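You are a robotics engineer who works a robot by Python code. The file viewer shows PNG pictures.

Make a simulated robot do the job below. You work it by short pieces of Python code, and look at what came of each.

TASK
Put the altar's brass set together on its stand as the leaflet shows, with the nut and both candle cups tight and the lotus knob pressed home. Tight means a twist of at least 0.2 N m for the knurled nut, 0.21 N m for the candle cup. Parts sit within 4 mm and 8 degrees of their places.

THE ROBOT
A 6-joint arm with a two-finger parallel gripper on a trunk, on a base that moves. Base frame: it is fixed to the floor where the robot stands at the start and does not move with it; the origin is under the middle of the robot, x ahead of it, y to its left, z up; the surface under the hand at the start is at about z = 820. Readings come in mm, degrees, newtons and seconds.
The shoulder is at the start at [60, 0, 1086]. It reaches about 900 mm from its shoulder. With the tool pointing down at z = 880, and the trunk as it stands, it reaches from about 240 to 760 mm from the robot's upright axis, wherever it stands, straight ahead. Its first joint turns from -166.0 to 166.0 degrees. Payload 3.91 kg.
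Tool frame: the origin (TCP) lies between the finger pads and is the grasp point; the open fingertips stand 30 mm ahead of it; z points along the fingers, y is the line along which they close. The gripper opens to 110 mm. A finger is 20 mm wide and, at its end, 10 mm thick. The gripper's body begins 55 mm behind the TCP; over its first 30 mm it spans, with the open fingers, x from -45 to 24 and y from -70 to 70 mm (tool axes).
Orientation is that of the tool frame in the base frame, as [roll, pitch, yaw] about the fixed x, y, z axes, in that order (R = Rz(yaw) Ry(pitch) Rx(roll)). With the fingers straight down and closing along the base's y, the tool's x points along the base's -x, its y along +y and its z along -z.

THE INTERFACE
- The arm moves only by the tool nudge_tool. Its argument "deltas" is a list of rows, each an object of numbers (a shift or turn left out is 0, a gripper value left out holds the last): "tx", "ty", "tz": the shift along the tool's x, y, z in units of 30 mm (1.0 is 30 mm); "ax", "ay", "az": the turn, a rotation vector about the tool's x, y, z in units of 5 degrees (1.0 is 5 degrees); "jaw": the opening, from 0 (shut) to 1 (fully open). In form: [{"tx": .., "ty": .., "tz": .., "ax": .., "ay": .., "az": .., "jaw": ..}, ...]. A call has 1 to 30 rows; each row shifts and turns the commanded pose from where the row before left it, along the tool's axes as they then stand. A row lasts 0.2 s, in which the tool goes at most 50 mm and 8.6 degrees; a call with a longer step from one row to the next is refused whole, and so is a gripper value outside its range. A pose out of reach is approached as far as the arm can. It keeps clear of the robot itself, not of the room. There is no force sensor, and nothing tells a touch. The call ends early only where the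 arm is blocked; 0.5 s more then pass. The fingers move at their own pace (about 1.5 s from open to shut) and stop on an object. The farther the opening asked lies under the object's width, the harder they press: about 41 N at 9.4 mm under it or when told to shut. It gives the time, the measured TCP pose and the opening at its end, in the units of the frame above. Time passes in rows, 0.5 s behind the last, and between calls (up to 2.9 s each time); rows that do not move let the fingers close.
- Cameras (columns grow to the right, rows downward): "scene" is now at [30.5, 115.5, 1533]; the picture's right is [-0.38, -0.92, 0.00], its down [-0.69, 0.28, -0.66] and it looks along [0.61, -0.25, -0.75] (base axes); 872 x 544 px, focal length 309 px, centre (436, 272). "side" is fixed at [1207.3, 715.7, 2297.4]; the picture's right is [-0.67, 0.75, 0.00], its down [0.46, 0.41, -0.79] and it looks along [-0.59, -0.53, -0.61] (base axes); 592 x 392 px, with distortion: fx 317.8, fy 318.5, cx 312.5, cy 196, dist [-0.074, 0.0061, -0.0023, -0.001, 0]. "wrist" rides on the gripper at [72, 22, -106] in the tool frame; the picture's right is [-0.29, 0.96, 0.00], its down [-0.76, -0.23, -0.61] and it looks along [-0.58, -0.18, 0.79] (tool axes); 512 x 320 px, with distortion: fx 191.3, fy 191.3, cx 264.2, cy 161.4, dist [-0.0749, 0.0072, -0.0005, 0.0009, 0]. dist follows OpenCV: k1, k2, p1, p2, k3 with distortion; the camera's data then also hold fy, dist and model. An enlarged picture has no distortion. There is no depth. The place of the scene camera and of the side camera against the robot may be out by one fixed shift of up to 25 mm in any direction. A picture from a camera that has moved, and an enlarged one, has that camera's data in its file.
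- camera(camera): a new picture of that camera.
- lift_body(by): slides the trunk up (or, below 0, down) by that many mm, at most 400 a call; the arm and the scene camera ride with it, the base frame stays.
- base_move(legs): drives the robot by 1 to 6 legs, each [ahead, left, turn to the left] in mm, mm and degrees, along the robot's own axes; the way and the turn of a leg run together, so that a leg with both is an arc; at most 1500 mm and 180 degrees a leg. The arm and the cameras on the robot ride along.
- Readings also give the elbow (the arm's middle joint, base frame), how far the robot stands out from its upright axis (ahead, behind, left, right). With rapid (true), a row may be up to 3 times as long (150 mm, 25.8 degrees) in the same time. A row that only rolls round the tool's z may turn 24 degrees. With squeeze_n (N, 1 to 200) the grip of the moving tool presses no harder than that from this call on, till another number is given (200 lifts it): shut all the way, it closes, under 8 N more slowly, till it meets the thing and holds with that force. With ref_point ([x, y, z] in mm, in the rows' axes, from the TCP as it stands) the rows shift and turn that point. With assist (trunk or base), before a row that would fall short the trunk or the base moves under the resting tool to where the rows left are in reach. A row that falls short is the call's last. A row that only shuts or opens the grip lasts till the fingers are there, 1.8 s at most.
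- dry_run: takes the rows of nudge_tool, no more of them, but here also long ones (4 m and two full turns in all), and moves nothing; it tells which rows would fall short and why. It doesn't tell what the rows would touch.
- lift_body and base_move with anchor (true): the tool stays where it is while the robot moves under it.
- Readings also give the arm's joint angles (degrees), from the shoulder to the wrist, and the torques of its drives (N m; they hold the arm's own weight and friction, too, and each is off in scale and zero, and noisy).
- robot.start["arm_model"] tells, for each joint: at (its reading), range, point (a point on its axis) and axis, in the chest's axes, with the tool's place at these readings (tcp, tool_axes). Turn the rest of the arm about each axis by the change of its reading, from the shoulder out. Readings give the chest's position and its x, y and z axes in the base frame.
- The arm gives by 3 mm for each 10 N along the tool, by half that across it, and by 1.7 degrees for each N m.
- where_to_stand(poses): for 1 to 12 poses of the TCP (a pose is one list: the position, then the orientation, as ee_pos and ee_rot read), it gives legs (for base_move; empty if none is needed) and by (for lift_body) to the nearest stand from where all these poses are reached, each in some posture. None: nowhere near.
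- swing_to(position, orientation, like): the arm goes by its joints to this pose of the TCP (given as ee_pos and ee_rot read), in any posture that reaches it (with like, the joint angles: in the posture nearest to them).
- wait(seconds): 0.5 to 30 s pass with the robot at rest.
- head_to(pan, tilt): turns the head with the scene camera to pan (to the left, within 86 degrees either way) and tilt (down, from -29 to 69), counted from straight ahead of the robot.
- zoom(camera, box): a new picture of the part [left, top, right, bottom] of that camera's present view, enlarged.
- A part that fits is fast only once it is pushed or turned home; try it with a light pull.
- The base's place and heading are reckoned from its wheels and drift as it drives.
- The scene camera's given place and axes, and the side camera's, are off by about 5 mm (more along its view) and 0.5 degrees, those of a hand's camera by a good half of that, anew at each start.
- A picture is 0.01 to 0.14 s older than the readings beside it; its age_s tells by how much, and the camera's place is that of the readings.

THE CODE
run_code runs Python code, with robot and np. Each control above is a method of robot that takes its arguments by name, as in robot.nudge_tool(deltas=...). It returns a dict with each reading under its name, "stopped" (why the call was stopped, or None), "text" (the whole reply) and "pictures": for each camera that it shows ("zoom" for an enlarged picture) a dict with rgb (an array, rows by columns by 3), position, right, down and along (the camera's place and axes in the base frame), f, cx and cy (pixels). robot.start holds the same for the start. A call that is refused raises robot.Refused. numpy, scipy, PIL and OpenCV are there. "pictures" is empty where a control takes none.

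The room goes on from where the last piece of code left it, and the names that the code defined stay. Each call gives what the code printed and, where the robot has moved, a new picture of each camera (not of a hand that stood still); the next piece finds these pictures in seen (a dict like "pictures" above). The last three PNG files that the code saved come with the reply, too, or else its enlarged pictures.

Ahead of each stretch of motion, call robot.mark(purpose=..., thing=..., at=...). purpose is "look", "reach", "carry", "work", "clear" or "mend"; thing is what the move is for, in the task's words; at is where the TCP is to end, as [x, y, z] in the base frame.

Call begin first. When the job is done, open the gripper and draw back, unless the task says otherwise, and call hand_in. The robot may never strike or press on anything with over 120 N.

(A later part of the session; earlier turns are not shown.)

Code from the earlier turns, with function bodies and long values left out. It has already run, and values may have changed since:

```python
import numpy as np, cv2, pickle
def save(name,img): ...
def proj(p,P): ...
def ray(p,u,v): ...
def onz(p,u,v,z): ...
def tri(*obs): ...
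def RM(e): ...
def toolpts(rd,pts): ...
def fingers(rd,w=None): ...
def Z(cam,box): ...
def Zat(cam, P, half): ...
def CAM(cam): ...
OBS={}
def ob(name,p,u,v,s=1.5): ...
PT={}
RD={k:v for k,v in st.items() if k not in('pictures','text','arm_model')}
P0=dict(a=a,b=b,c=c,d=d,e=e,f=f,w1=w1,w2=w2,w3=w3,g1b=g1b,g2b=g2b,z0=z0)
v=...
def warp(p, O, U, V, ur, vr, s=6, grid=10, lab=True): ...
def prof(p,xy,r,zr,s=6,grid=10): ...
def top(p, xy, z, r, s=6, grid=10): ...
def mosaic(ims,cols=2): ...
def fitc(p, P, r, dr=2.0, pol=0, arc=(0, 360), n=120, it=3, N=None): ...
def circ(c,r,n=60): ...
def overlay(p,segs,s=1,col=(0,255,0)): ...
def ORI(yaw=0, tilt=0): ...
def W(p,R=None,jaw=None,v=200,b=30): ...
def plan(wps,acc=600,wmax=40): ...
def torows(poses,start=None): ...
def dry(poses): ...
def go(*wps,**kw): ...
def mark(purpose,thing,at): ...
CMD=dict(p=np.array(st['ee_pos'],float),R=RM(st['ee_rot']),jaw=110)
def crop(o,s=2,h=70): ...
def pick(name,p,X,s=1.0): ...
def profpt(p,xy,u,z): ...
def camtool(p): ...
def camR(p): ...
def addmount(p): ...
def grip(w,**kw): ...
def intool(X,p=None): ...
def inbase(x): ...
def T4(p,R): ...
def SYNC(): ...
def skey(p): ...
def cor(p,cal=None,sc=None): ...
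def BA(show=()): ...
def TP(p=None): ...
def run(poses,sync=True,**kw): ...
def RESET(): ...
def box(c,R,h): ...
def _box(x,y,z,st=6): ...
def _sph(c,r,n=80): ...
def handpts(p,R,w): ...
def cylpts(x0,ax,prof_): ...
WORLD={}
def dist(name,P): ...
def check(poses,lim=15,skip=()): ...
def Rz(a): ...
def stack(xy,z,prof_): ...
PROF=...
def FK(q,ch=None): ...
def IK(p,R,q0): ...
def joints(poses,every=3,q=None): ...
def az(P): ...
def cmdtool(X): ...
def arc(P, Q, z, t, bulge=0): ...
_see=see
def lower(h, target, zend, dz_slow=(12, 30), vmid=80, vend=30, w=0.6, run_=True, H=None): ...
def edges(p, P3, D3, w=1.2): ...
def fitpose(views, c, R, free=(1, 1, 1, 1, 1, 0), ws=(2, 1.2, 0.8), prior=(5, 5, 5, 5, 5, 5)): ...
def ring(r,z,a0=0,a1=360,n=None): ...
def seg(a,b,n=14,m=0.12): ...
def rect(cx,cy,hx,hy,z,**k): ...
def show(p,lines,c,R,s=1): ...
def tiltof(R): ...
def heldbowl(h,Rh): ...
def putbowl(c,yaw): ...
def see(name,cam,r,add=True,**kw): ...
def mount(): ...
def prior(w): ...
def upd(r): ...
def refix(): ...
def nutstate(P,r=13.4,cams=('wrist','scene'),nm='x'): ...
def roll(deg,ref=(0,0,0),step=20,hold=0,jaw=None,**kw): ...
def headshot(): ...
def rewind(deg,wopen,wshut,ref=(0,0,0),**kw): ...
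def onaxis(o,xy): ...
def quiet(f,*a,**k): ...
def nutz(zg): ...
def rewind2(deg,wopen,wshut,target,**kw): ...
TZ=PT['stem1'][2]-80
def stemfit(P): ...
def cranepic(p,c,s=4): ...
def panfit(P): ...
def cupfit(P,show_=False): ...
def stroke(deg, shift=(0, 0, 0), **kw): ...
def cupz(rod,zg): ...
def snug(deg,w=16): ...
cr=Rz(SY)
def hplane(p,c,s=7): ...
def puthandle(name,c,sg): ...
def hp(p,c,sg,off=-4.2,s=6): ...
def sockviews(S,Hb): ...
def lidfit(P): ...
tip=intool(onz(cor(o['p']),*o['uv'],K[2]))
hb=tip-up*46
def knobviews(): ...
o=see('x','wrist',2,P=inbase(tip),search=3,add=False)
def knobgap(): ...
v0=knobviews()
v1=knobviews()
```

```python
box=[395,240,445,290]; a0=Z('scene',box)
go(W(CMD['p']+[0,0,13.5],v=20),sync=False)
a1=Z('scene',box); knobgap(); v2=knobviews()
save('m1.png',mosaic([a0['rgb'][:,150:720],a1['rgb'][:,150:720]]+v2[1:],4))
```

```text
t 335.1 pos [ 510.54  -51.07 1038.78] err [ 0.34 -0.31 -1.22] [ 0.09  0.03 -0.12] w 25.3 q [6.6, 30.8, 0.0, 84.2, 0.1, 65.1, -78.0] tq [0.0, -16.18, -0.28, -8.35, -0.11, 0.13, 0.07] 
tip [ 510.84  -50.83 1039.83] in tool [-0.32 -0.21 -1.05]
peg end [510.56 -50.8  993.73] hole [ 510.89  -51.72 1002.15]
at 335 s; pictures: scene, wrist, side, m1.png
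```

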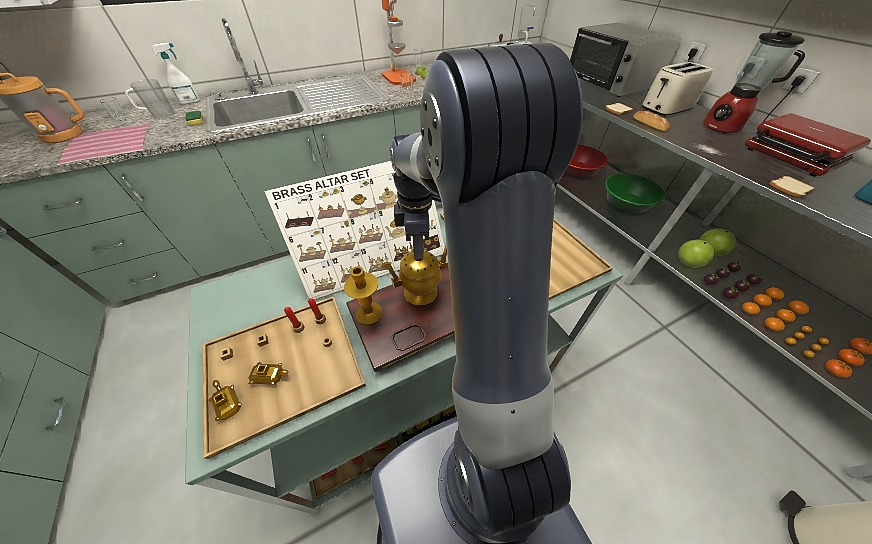

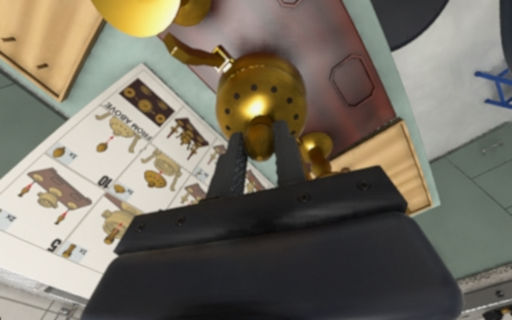

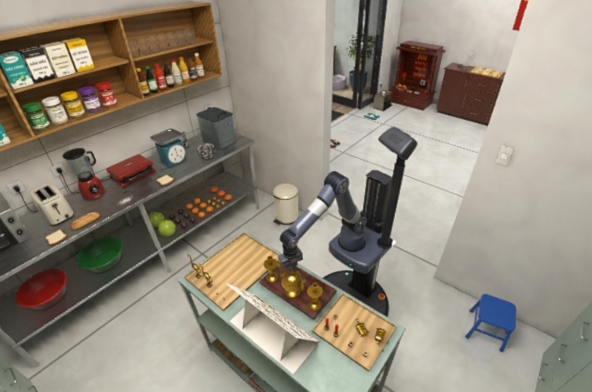

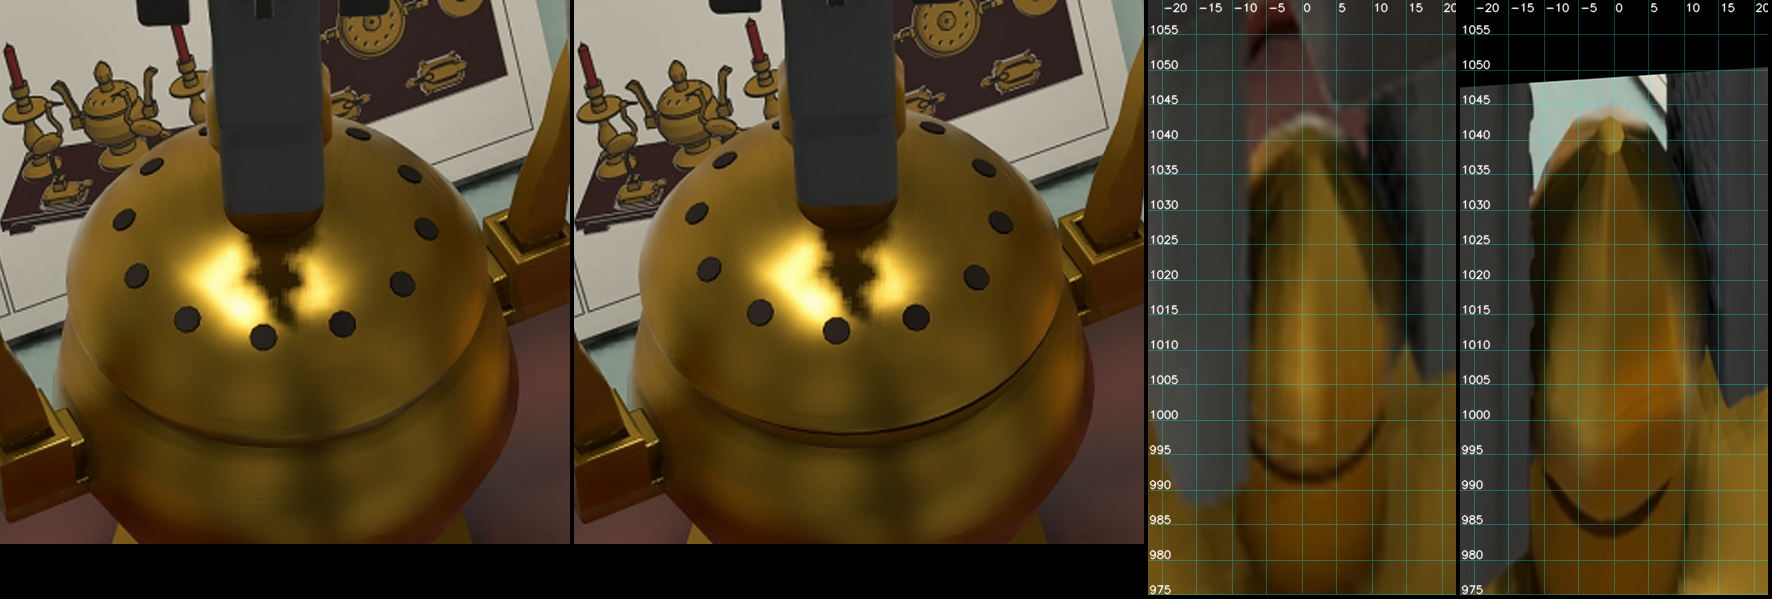

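```python
go(W(CMD['p']+[0,-0.3,-6],v=20),sync=False)
HELD=None; WORLD['knob']=stack(PT['lid_p'],1002,[(14.3,0,24),(8,24,35)])
p0=CMD['p'].copy(); pb=p0+[0,0,48]
mark('clear','lotus knob',pb); grip(44); go(W(pb,v=120))
PT['knob_p']=PT['lid_p']+[0,0,35]
for cam in ('wrist','scene','side'): o=see('knob_p',cam,2,search=2.5,rtol=0.4,mingood=0.5)
BA(['knob_p']); SYNC()
a2=Z('scene',box)
P0['cs']=Zat('scene',[544,238,875],42); P0['cd']=Zat('side',[544,238,875],25)
ims=[a2['rgb'][:,150:720]]
for k in ('cand1','cand2'):
    for pk in ('cs','c_w','cd'): ims.append(prof(P0[pk],PT[k],17,(815,930),5,5))
save('m1.png',mosaic(ims,7))
```

```text
t 335.7 pos [ 509.96  -50.29 1035.94] err [-0.24  0.77  1.93] [-0.   -0.16 -0.09] w 25.3 q [6.5, 31.0, 0.0, 84.6, 0.0, 64.2, -77.9] tq [-1.27, -12.48, -0.39, -5.33, 0.28, -0.15, 0.02] 
t 336.5 pos [ 511.02  -50.7  1033.92] err [ 0.82  0.37 -0.08] [ 0.   -0.22 -0.11] w 44.1 q [6.5, 31.2, 0.0, 84.7, 0.0, 63.9, -77.9] tq [0.41, -14.52, -0.35, -6.5, -0.07, 0.19, 0.06] 
t 337.7 pos [ 510.27  -51.3  1081.47] err [ 0.07 -0.24 -0.53] [ 0.04 -0.18 -0.1 ] w 44.1 q [6.6, 27.7, 0.0, 80.8, 0.0, 71.3, -78.0] tq [0.28, -14.96, -0.24, -7.12, -0.12, 0.28, 0.01] 
knob_p wrist [ 510.16  -50.54 1037.41] off [-0.74  1.18  0.26] r 2.03 good 1.0 
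knob_p scene [ 510.63  -54.27 1037.76] off [-0.26 -2.54  0.61] r 1.92 good 0.48 BAD
   not used
knob_p side [ 508.93  -51.54 1038.15] off [-1.96  0.18  0.99] r 1.08 good 0.72 
   not used
at 338 s; pictures: scene, wrist, side, m1.png
```

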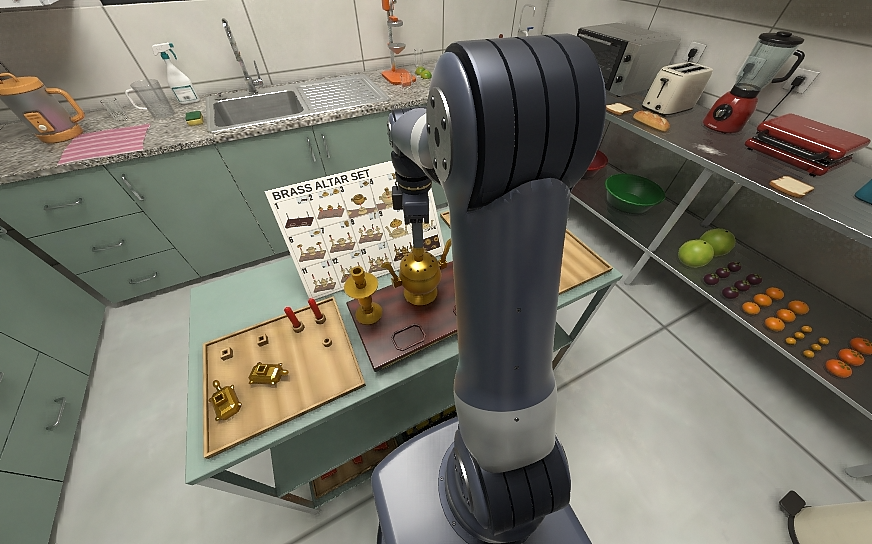

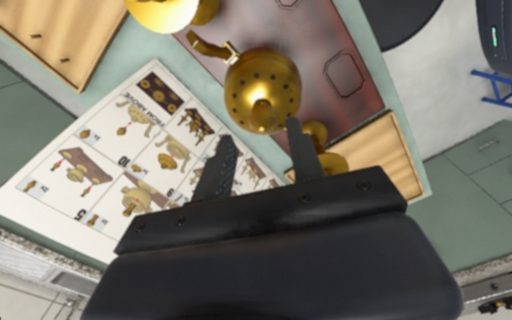

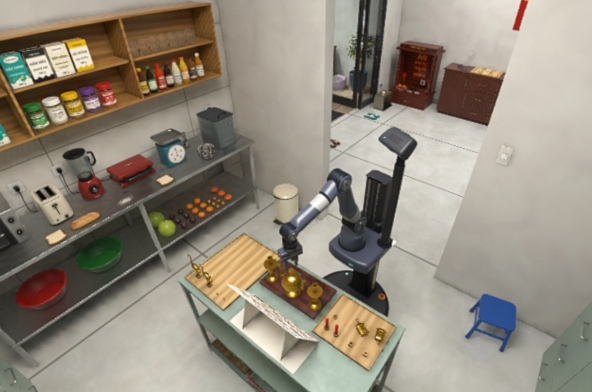

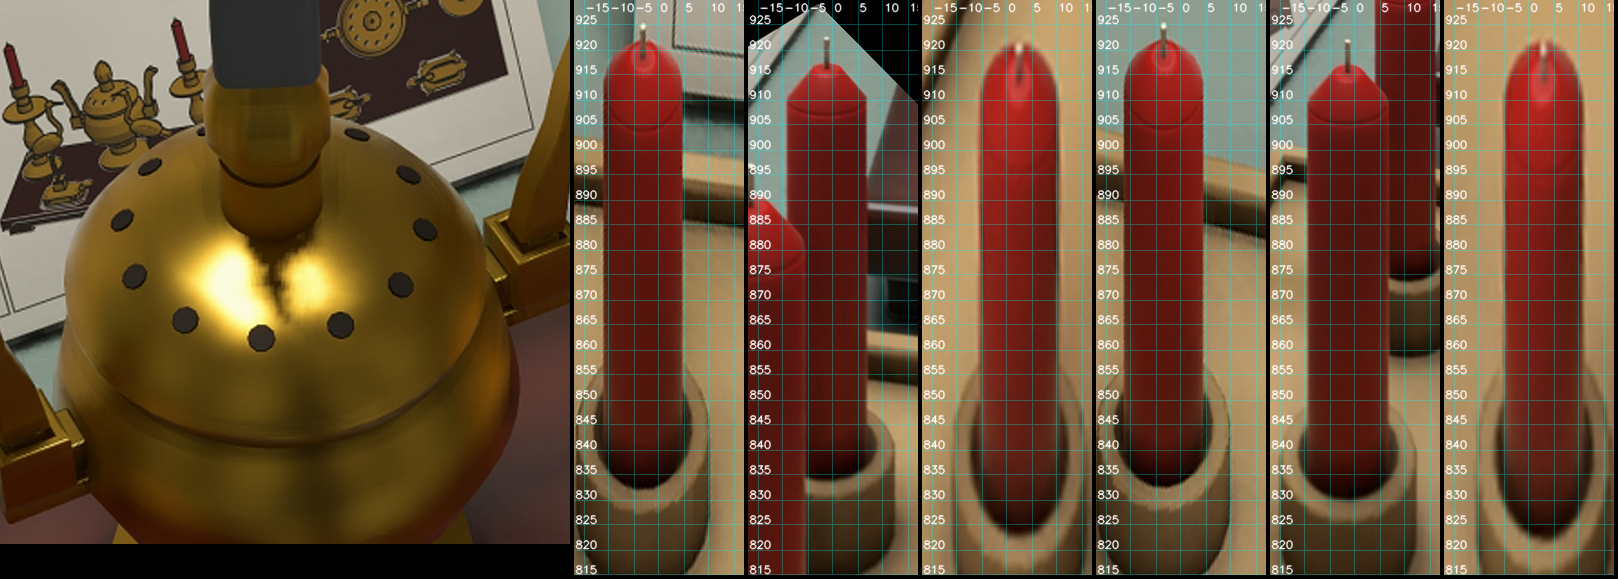

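```python
for k,pk,u,z in (('cand1','cs',-3.2,918.3),('cand1','c_w',-1.3,916.2),('cand1','cd',2.4,914.8),('cand2','cs',-3.5,918.5),('cand2','c_w',-1.5,915.8),('cand2','cd',2.8,914.8)):
    pick(k+'t',P0[pk],profpt(P0[pk],PT[k],u,z),1.5 if pk!='cd' else 3)
BA(['cand1t','cand2t']); SYNC()
PROF['cand']=[(13.5,0,14),(8,14,86),(3,86,96)]
for k in '12': WORLD['cand'+k]=stack(PT['cand%st'%k],TZ,PROF['cand'])
C=PT['cand2t']; Rg=ORI(80,0); pg=np.array([C[0],C[1],912.0])
ps=plan([W(pb+[-20,25,18],b=18),W([490,130,1090],Rg,b=45),W(pg+[-5,-15,100],Rg,36,b=35),W(pg+[0,0,50],v=150,b=15),W(pg,v=70)])
check(ps,22); mark('reach','candle',pg); run(ps)
pw=Zat('wrist',C-[0,0,38],62); im0=prof(pw,C,17,(815,930),5,5); print(intool(C))
save('m1.png',mosaic([im0,pw['rgb']]))
```

```text
cand1t [546.18 214.11 917.42] sd [0.54 0.68 0.69] 
cand2t [542.36 269.04 917.47] sd [0.53 0.67 0.71] 
clearance (of 16 rows): {('finger', 'knob'): (20.9, 0), ('finger', 'cand2'): (10.1, 13)}
t 341.3 pos [542.62 270.99 911.68] err [ 0.26  1.95 -0.32] [0.14 0.11 0.12] w 36.1 q [-29.2, 55.0, 0.0, 66.6, 0.3, 58.3, -51.1] tq [-0.25, -21.03, 0.02, -6.36, -0.09, 0.13, 0.09] 
[ 1.96 -0.07 -5.8 ]
at 341 s; pictures: scene, wrist, side, m1.png
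```

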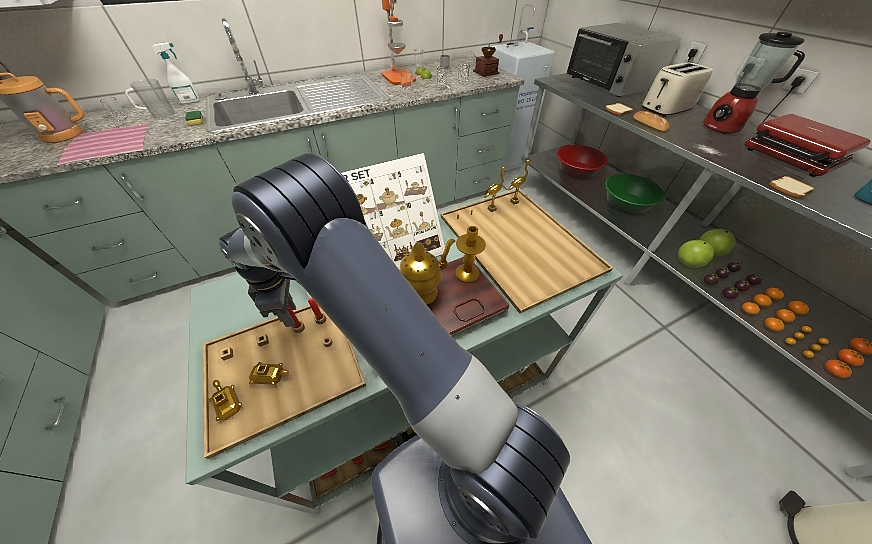

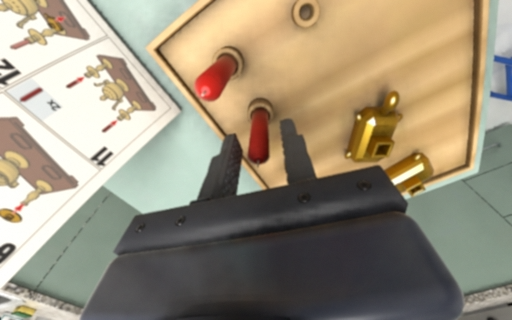

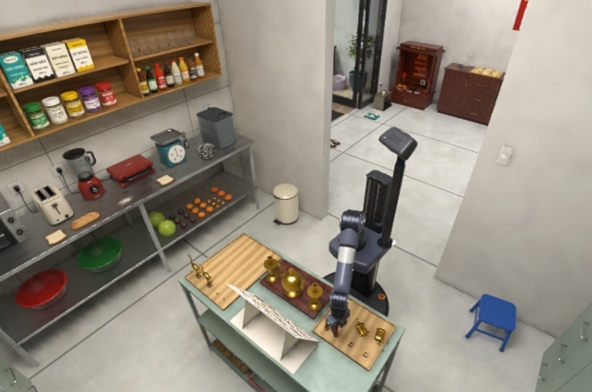

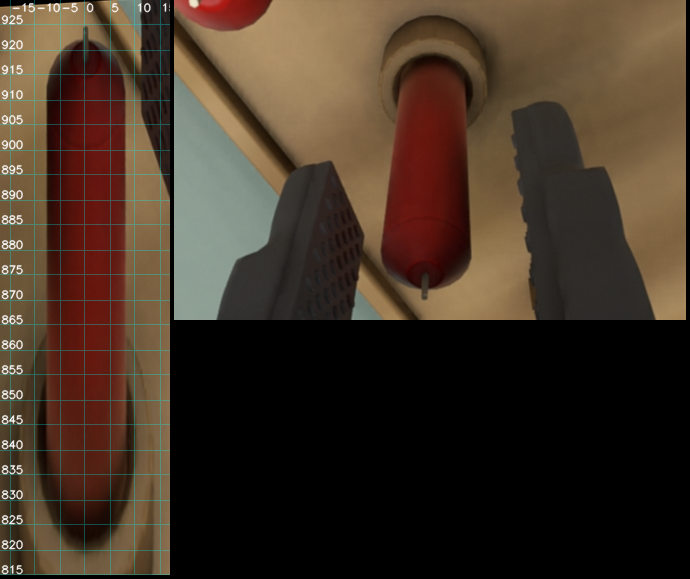

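```python
grip(6,squeeze_n=20)
up=TP()[1].T@[0,0,1]; hb=intool(np.array([C[0],C[1],829.5])); hb[1]=0; print(hb)
HELD=cylpts(hb,up,[(8,0),(8,20),(8,40),(8,60),(8,82)]); del WORLD['cand2']
R1=ORI(60,0); tgt=PT['cupR']+[0,0,12]-R1@hb; p0=CMD['p'].copy()
ps=plan([W(p0+[0,0,45],v=70,b=15),W([490,220,1050],b=50),W([440,40,1135],b=60),W(tgt+[-35,50,35],R1,b=35),W(tgt+[0,0,16],b=10),W(tgt,v=50)])
check(ps,25); joints(ps,0); mark('carry','candle',tgt-[0,0,30]); run(ps)
def candviews(cup):
    Hb=inbase(hb); print('end',Hb,'cup',cup,'diff',Hb-cup)
    pw=Zat('wrist',Hb+[0,0,10],48); psc=Zat('scene',Hb+[0,0,15],35); psd=Zat('side',Hb+[0,0,15],22)
    return [prof(p,cup,18,(990,1085),7,5) for p in (psc,psd,pw)]+[top(pw,cup,cup[2],18,8,2),top(pw,cup,Hb[2],18,8,2)]
save('m1.png',mosaic(candviews(PT['cupR']),5))
```

```text
t 343.1 pos [541.58 270.18 912.1 ] err [-0.79  1.13  0.14] [-0.04  0.15  0.07] w 15.1 q [-29.2, 55.0, 0.0, 66.6, 0.1, 58.5, -51.0] tq [-0.07, -20.48, -0.16, -5.47, -0.09, 0.45, 0.04] 
[ 0.9  0.  82.6]
clearance (of 21 rows): {('held', 'tray'): (12.0, 0), ('held', 'cupL'): (19.1, 10), ('held', 'cupR'): (12.3, 20)}
min [-29.  16.  65.   0.  59. -83.] max [ 23.  54.  88.   0.  82. -51.] step [5. 6. 5. 0. 2. 4.]
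t 348.3 pos [ 525.   -194.57 1112.7 ] err [1.14 1.17 0.06] [-0.16  0.04  0.02] w 15.1 q [22.8, 33.8, 0.0, 66.1, -0.1, 80.0, -82.8] tq [0.08, -17.12, -0.47, -7.55, -0.15, 0.14, 0.08] 
end [ 524.49 -195.57 1030.1 ] cup [ 523.41 -196.51 1018.03] diff [ 1.09  0.94 12.06]
at 348 s; pictures: scene, wrist, side, m1.png
```

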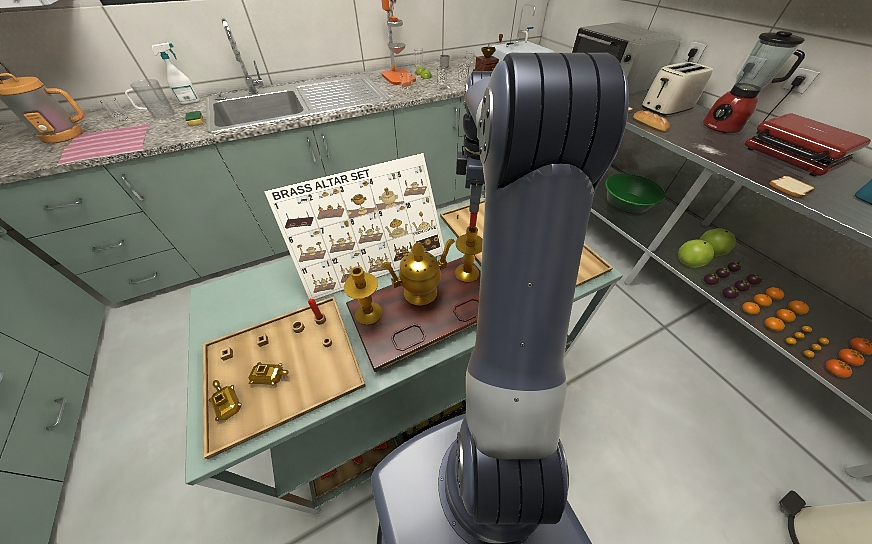

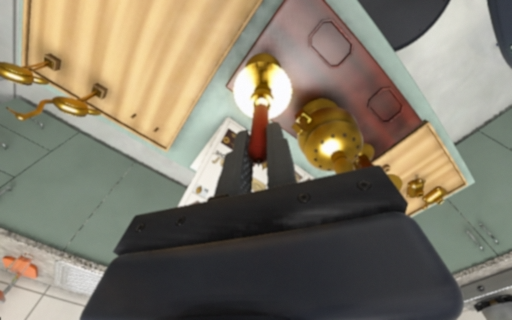

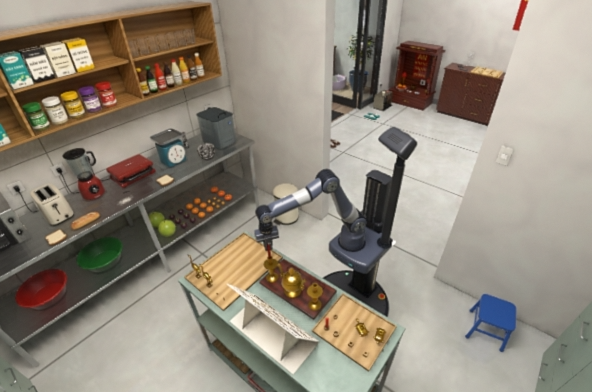

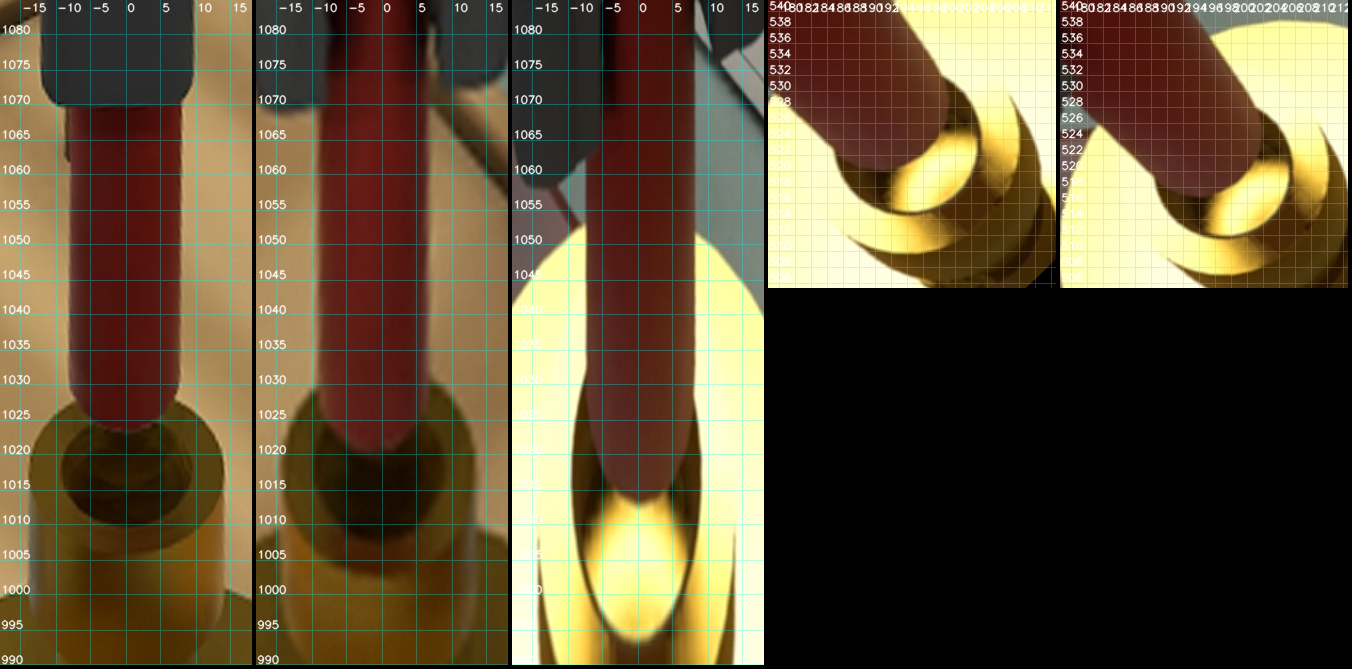

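```python
Hb=np.array([*(PT['cupR']+[0.8,-0.15,0])[:2],1030.4]); hb=intool(Hb)
ps=lower(hb,PT['cupR'],999.0,dz_slow=(9,24),w=0.9,vend=20)
print('bottom',inbase(hb)); assert inbase(hb)[2]<1003
v=candviews(PT['cupR'])[:3]; tq0=RD['joint torques']
save('m1.png',mosaic(v,5))
```

```text
shift [-0.7   0.24  0.  ] down 31.305241368917223
clearance (of 7 rows): {('held', 'cupR'): (-7.0, 3), ('held', 'rodR'): (4.8, 6)}
t 350.0 pos [ 523.25 -194.49 1086.26] err [0.01 0.98 4.96] [-0.19 -0.21 -0.01] w 15.1 q [22.8, 34.8, 0.0, 69.4, -0.1, 75.6, -82.8] tq [-0.64, -11.18, -0.17, -3.96, -0.05, 0.1, 0.06] 
bottom [ 522.8  -196.64 1003.97]
Traceback (most recent call last):
  File "code99", line 4, in <module>
    print('bottom',inbase(hb)); assert inbase(hb)[2]<1003
                                       ^^^^^^^^^^^^^^^^^^
AssertionError
at 350 s; pictures: scene, wrist, side
```

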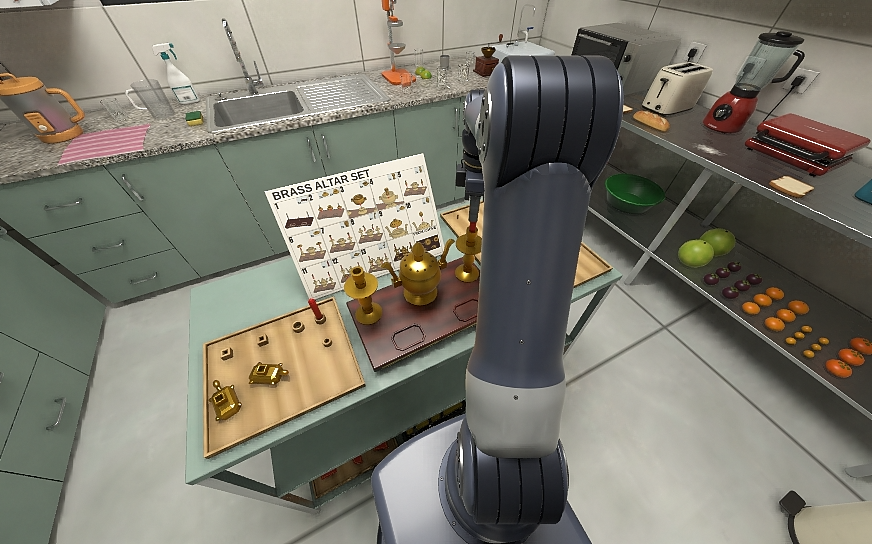

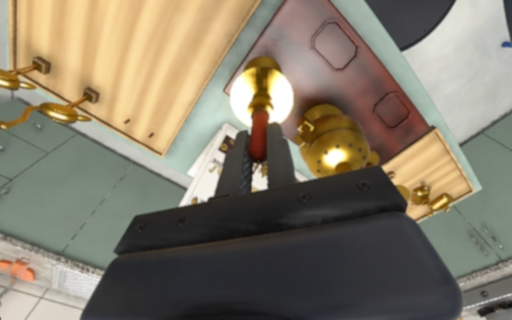

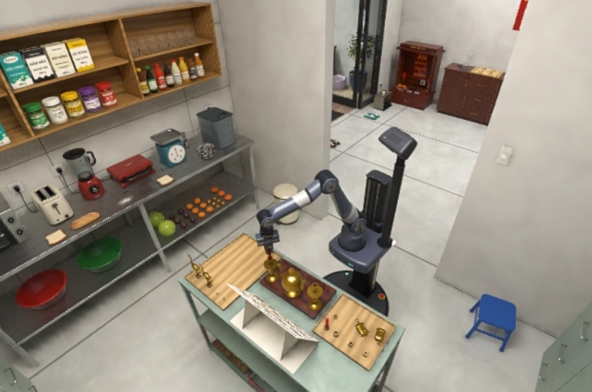

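```python
ims=[]
for p,u,v_,s in OBS['cup1']+OBS['cup2']:
    if p['cam']=='wrist':
        c=PT['cup1'] if any(p is o[0] for o in OBS['cup1']) else PT['cup2']
        ims.append(prof(p,c,16,(820,880),6,5)); print(skey(p),cor(p)['position']-c)
ims+=candviews(PT['cupR'])[:3]
save('m1.png',mosaic(ims,8))
```

```text
('wrist', 169.7) [  -6.22 -105.36  298.61]
('wrist', 175.6) [-79.99  13.23 121.41]
('wrist', 175.6) [-11.72 -54.58 121.39]
('wrist', 229.0) [-66.23 -46.35 120.54]
end [ 522.8  -196.64 1003.97] cup [ 523.41 -196.51 1018.03] diff [ -0.61  -0.13 -14.07]
at 350 s; pictures: m1.png
```

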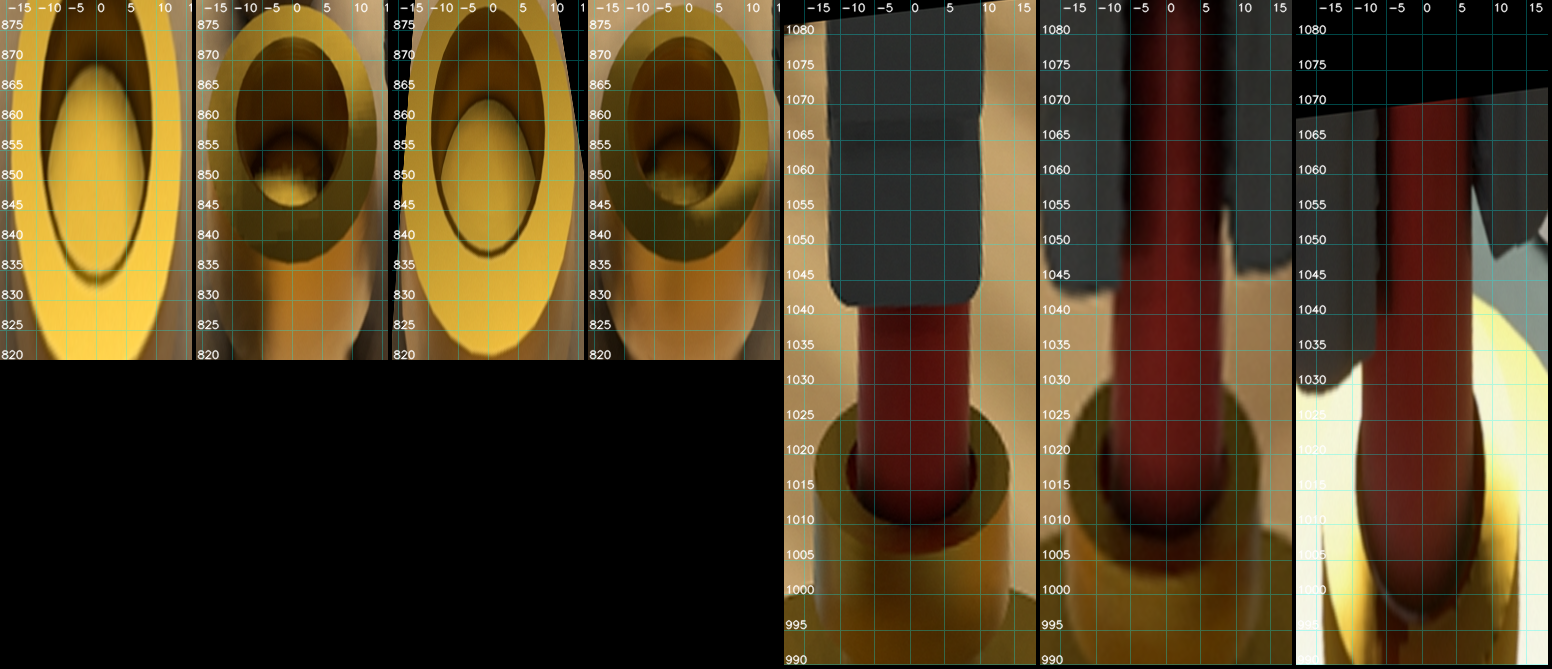

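```python
HELD=None; WORLD['candR']=stack(PT['cupR'],1004,[(8,0,82),(3,82,94)])
p0=CMD['p'].copy(); pb=p0+[0,0,60]
mark('clear','candle',pb); grip(36); go(W(pb,v=120))
psc=Zat('scene',PT['cupR']+[0,0,30],40); psd=Zat('side',PT['cupR']+[0,0,30],25); imR=[prof(p,PT['cupR'],18,(990,1105),5,5) for p in (psc,psd)]
C=PT['cand1t']; Rg=ORI(80,0); pg=np.array([C[0],C[1],912.0])
ps=plan([W(pb+[-30,40,6],b=25),W([470,60,1115],ORI(72,0),b=60),W(pg+[-10,-12,125],Rg,36,b=40),W(pg+[0,0,50],v=150,b=15),W(pg,v=70)])
check(ps,22); mark('reach','candle',pg); run(ps)
pw=Zat('wrist',C-[0,0,38],62); im0=prof(pw,C,17,(815,930),5,5); print(intool(C)); assert abs(intool(C)[1])<2.5
grip(6,squeeze_n=20)
up=TP()[1].T@[0,0,1]; hb=intool(np.array([C[0],C[1],829.8])); hb[1]=0; print(hb)
HELD=cylpts(hb,up,[(8,0),(8,20),(8,40),(8,60),(8,82)]); del WORLD['cand1']
R1=ORI(80,0); tgt=PT['cupL']+[0,0,12]-R1@hb; p0=CMD['p'].copy()
ps=plan([W(p0+[0,0,110],v=120,b=30),W(tgt+[32,75,22],R1,b=40),W(tgt+[0,0,20],b=14),W(tgt,v=50)])
check(ps,25); mark('carry','candle',tgt-[0,0,27]); run(ps)
save('m1.png',mosaic(imR+[im0]+candviews(PT['cupL'])[:3],6))
```

```text
t 350.8 pos [ 523.41 -194.   1080.93] err [ 0.16  1.47 -0.37] [-0.21 -0.16  0.01] w 35.8 q [22.8, 34.9, 0.0, 69.9, -0.1, 74.9, -82.8] tq [0.1, -16.99, -0.33, -7.6, -0.11, 0.18, 0.01] 
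t 352.0 pos [ 523.29 -194.52 1141.49] err [0.05 0.95 0.19] [-0.21 -0.21 -0.03] w 35.8 q [22.8, 32.3, 0.0, 63.3, -0.1, 84.1, -82.8] tq [0.54, -16.22, -0.65, -7.29, -0.07, 0.17, -0.01] 
clearance (of 19 rows): {('finger', 'candR'): (15.2, 0), ('finger', 'cand1'): (10.1, 16), ('cam', 'cupL'): (17.0, 18)}
t 356.3 pos [546.33 214.85 913.01] err [0.15 0.74 1.01] [-0.14  0.22 -0.08] w 35.8 q [-23.8, 52.3, 0.0, 71.9, 0.0, 56.0, -56.1] tq [-0.05, -19.97, -0.38, -5.76, -0.11, 0.18, 0.05] 
[ 0.77  0.04 -4.41]
t 357.9 pos [545.74 214.36 913.42] err [-0.46  0.22  1.38] [ 0.18  0.18 -0.11] w 15.2 q [-23.7, 52.1, 0.0, 72.2, 0.3, 55.7, -56.4] tq [-0.3, -20.19, -0.26, -5.42, -0.1, 0.13, 0.03] 
[ 0.41  0.   83.61]
clearance (of 13 rows): {('cam', 'cupL'): (20.4, 0), ('held', 'tray'): (12.6, 0), ('held', 'cupL'): (11.6, 12)}
t 360.9 pos [ 495.91   94.97 1113.11] err [-1.76  0.54  0.04] [ 0.12  0.21 -0.14] w 15.1 q [-12.1, 25.0, 0.0, 78.9, 0.2, 76.3, -67.9] tq [-0.12, -14.16, -0.4, -7.67, -0.06, 0.06, 0.09] 
end [ 495.53   94.74 1029.49] cup [ 497.6    94.03 1017.45] diff [-2.08  0.72 12.04]
at 361 s; pictures: scene, wrist, side, m1.png
```

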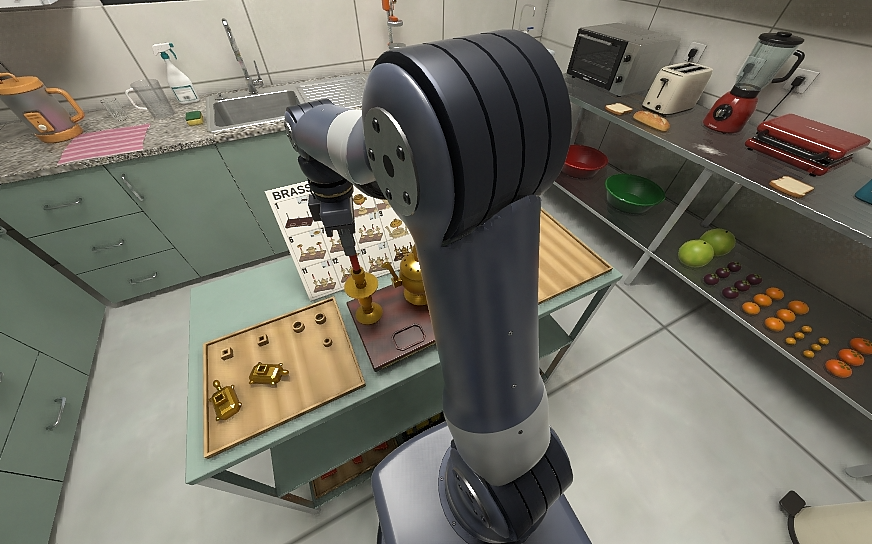

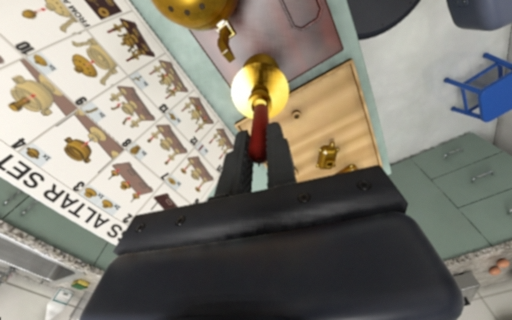

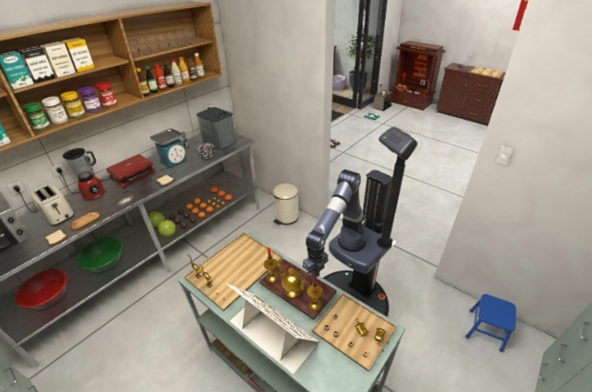

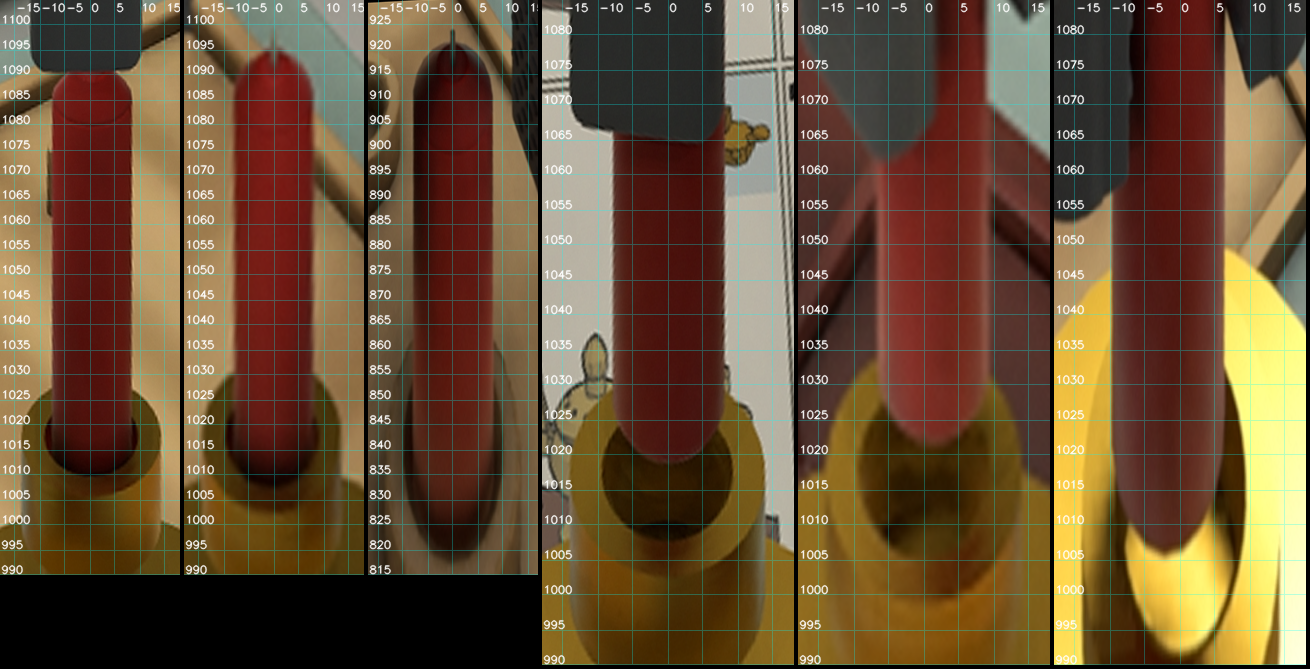

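```python
Hb=np.array([*(PT['cupL']+[-1.95,-0.1,0])[:2],1029.6]); hb=intool(Hb)
ps=lower(hb,PT['cupL'],1002.0,dz_slow=(8,22),w=0.9,vend=20)
print('bottom',inbase(hb)); assert inbase(hb)[2]<1005
HELD=None; WORLD['candL']=stack(PT['cupL'],1004,[(8,0,82),(3,82,94)])
p0=CMD['p'].copy(); pb=p0+[0,0,60]
mark('clear','candle',pb); grip(36); go(W(pb,v=120))
psc=Zat('scene',PT['cupL']+[0,0,30],45); psd=Zat('side',PT['cupL']+[0,0,30],25); imL=[prof(p,PT['cupL'],18,(990,1105),5,5) for p in (psc,psd)]
P0['tu1_s']=Zat('scene',PT['tu1']-[0,0,15],40); P0['tu2_s']=Zat('scene',PT['tu2']-[0,0,15],40)
save('m1.png',mosaic(imL+[top(P0['tu1_top'],PT['tu1']-[0,8,0],861,50,6,5),top(P0['tu2_top'],PT['tu2']+[8,0,0],861,50,6,5)],4))
save('m2.png',mosaic([cv2.resize(P0[k]['rgb'],(700,437),interpolation=cv2.INTER_CUBIC) for k in ('tu1_w','tu1_w2','tu1_s','tu2_s')],2))
```

```text
shift [1.75 0.17 0.  ] down 27.509129697823482
clearance (of 6 rows): {('held', 'cupL'): (-7.8, 3), ('held', 'rodL'): (6.8, 5)}
t 362.2 pos [ 498.83   95.51 1086.17] err [-0.55  0.89  0.66] [ 0.12  0.18 -0.12] w 15.1 q [-12.1, 27.0, 0.0, 80.9, 0.2, 72.3, -67.9] tq [0.49, -11.25, -0.42, -5.87, 0.01, -0.37, -0.01] 
bottom [ 498.62   94.47 1002.66]
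t 363.6 pos [ 498.91   94.42 1084.34] err [-0.47 -0.2  -1.17] [-0.05 -0.14 -0.09] w 35.7 q [-12.1, 26.9, 0.0, 81.4, -0.1, 71.5, -67.8] tq [0.28, -14.28, -0.57, -7.14, -0.04, 0.06, 0.03] 
t 364.8 pos [ 498.65   94.58 1145.4 ] err [-0.73 -0.04 -0.1 ] [-0.06 -0.16 -0.03] w 35.7 q [-12.1, 23.7, 0.0, 75.0, -0.1, 81.1, -67.8] tq [0.45, -12.74, -0.32, -7.89, -0.08, 0.2, 0.05]
at 365 s; pictures: scene, wrist, side, m1.png, m2.png
```

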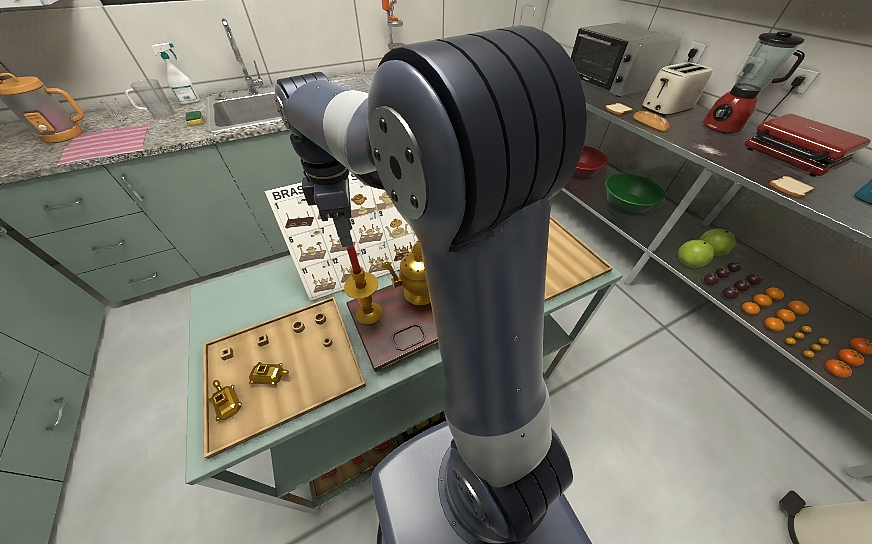

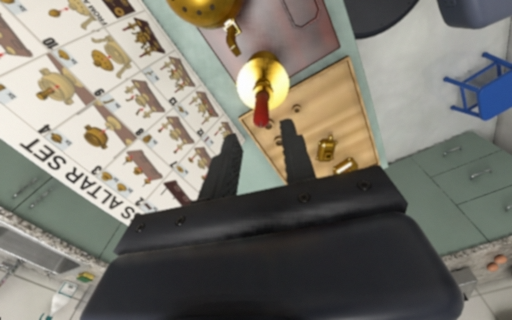

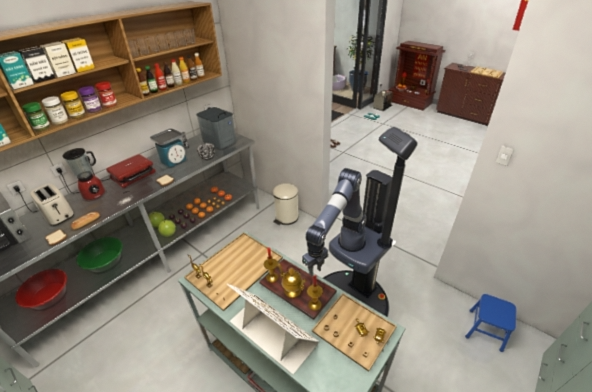

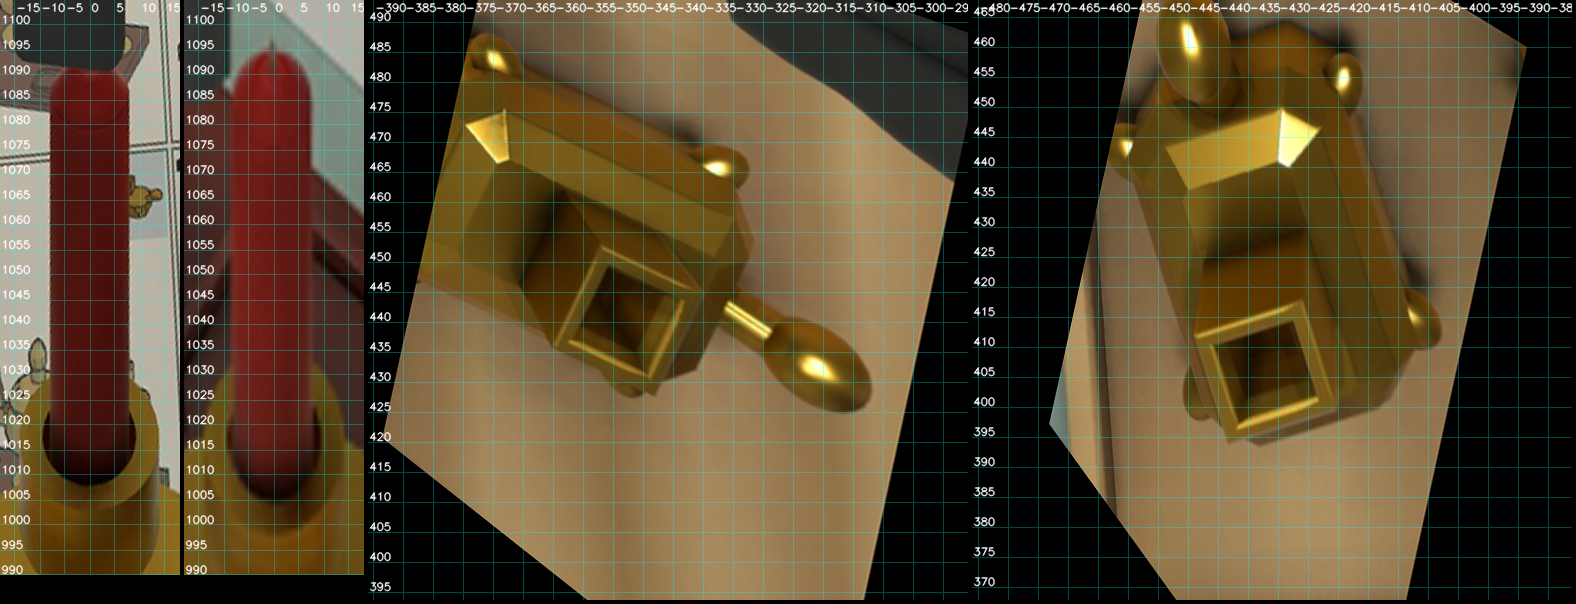

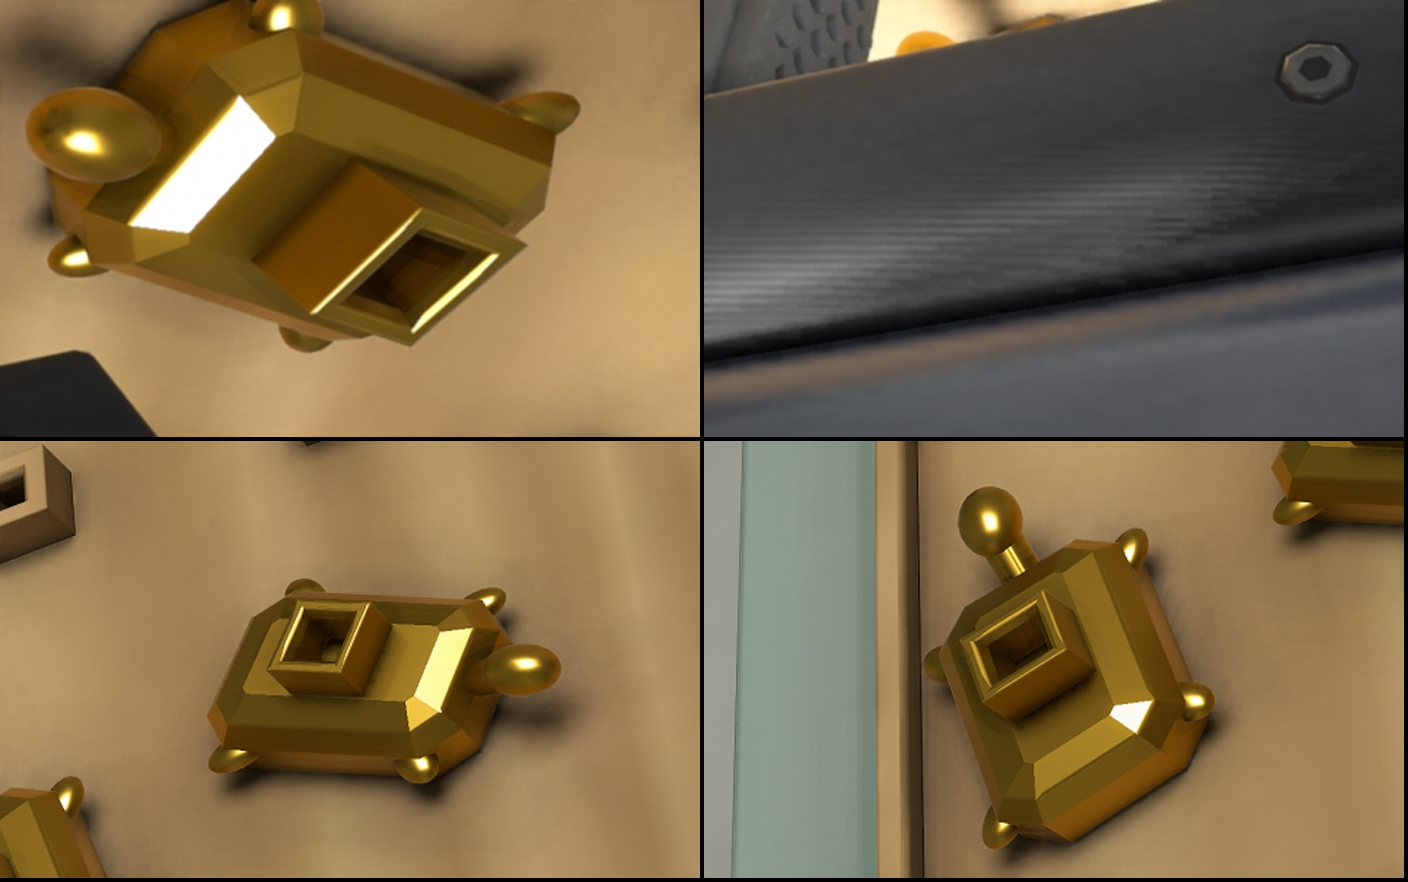

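```python
TS=rect(0,0,9.5,9.5,0)
TU={}
# first guesses from the top views (socket centre on z=861, heading of the head)
for k,c0,yw,ks in (('tu1',[440.2,352.7,861],-114.5,('tu1_top','tu1_s')),('tu2',[405.7,436.8,861],18,('tu2_top','tu2_s'))):
    pw_,ps_=P0[ks[0]],P0[ks[1]]
    cs=onz(cor(ps_),*((322*872/700,(637-441)*872/700) if k=='tu1' else ((1017-704)*872/700,(648-441)*872/700)),861)
    X,r_=tri((cor(pw_),*proj(cor(pw_),c0)),(cor(ps_),*proj(cor(ps_),cs))); print(X,r_)
    c_,R_,g=fitpose([(pw_,TS),(ps_,TS)],X,Rz(yw),free=(1,1,1,0,0,1),ws=(1.2,0.8,0.6)); print(k,c_,tiltof(R_)[1],g); TU[k]=(c_,R_)
def tv(p,c,R,z,r=(45,32),s=7): return warp(p,[c[0],c[1],z],R[:,0],R[:,1],(-r[0],r[0]+8),(-r[1],r[1]),s,5)
c_,R_=TU['tu1']
ims=[tv(P0['tu1_s'],c_,R_,c_[2]),tv(P0['tu1_s'],c_,R_,TZ),tv(P0['tu1_top'],c_,R_,TZ),tv(P0['tu1_w'],c_,R_,TZ)]
ims.append(warp(P0['tu1_s'],[*(c_-R_[:,1]*20)[:2],0],R_[:,0],[0,0,1],(-45,53),(820,870),7,5))
ims.append(warp(P0['tu1_top'],[*(c_+R_[:,1]*20)[:2],0],R_[:,0],[0,0,1],(-45,53),(820,870),7,5))
save('m1.png',mosaic(ims,2))
pk=P0['c']; SZ=853.8
save('m2.png',mosaic([warp(pk,[*PT['rodC_top'][:2],SZ+5],-cr[:,1],cr[:,0],(-130,130),(-140,-65),6,10),warp(P0['f'],[*PT['rodC_top'][:2],SZ+5],-cr[:,1],cr[:,0],(-130,130),(-140,-65),6,10)],1))
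```

```text
[441.7  351.24 861.61] [2.03 2.03]
tu1 [441.58 351.46 860.42] -116.37090308604675 0.57
[407.94 434.67 862.01] [2.16 2.16]
tu2 [408.73 435.44 861.82] 18.198325121550617 0.64
at 365 s; pictures: m1.png, m2.png
```

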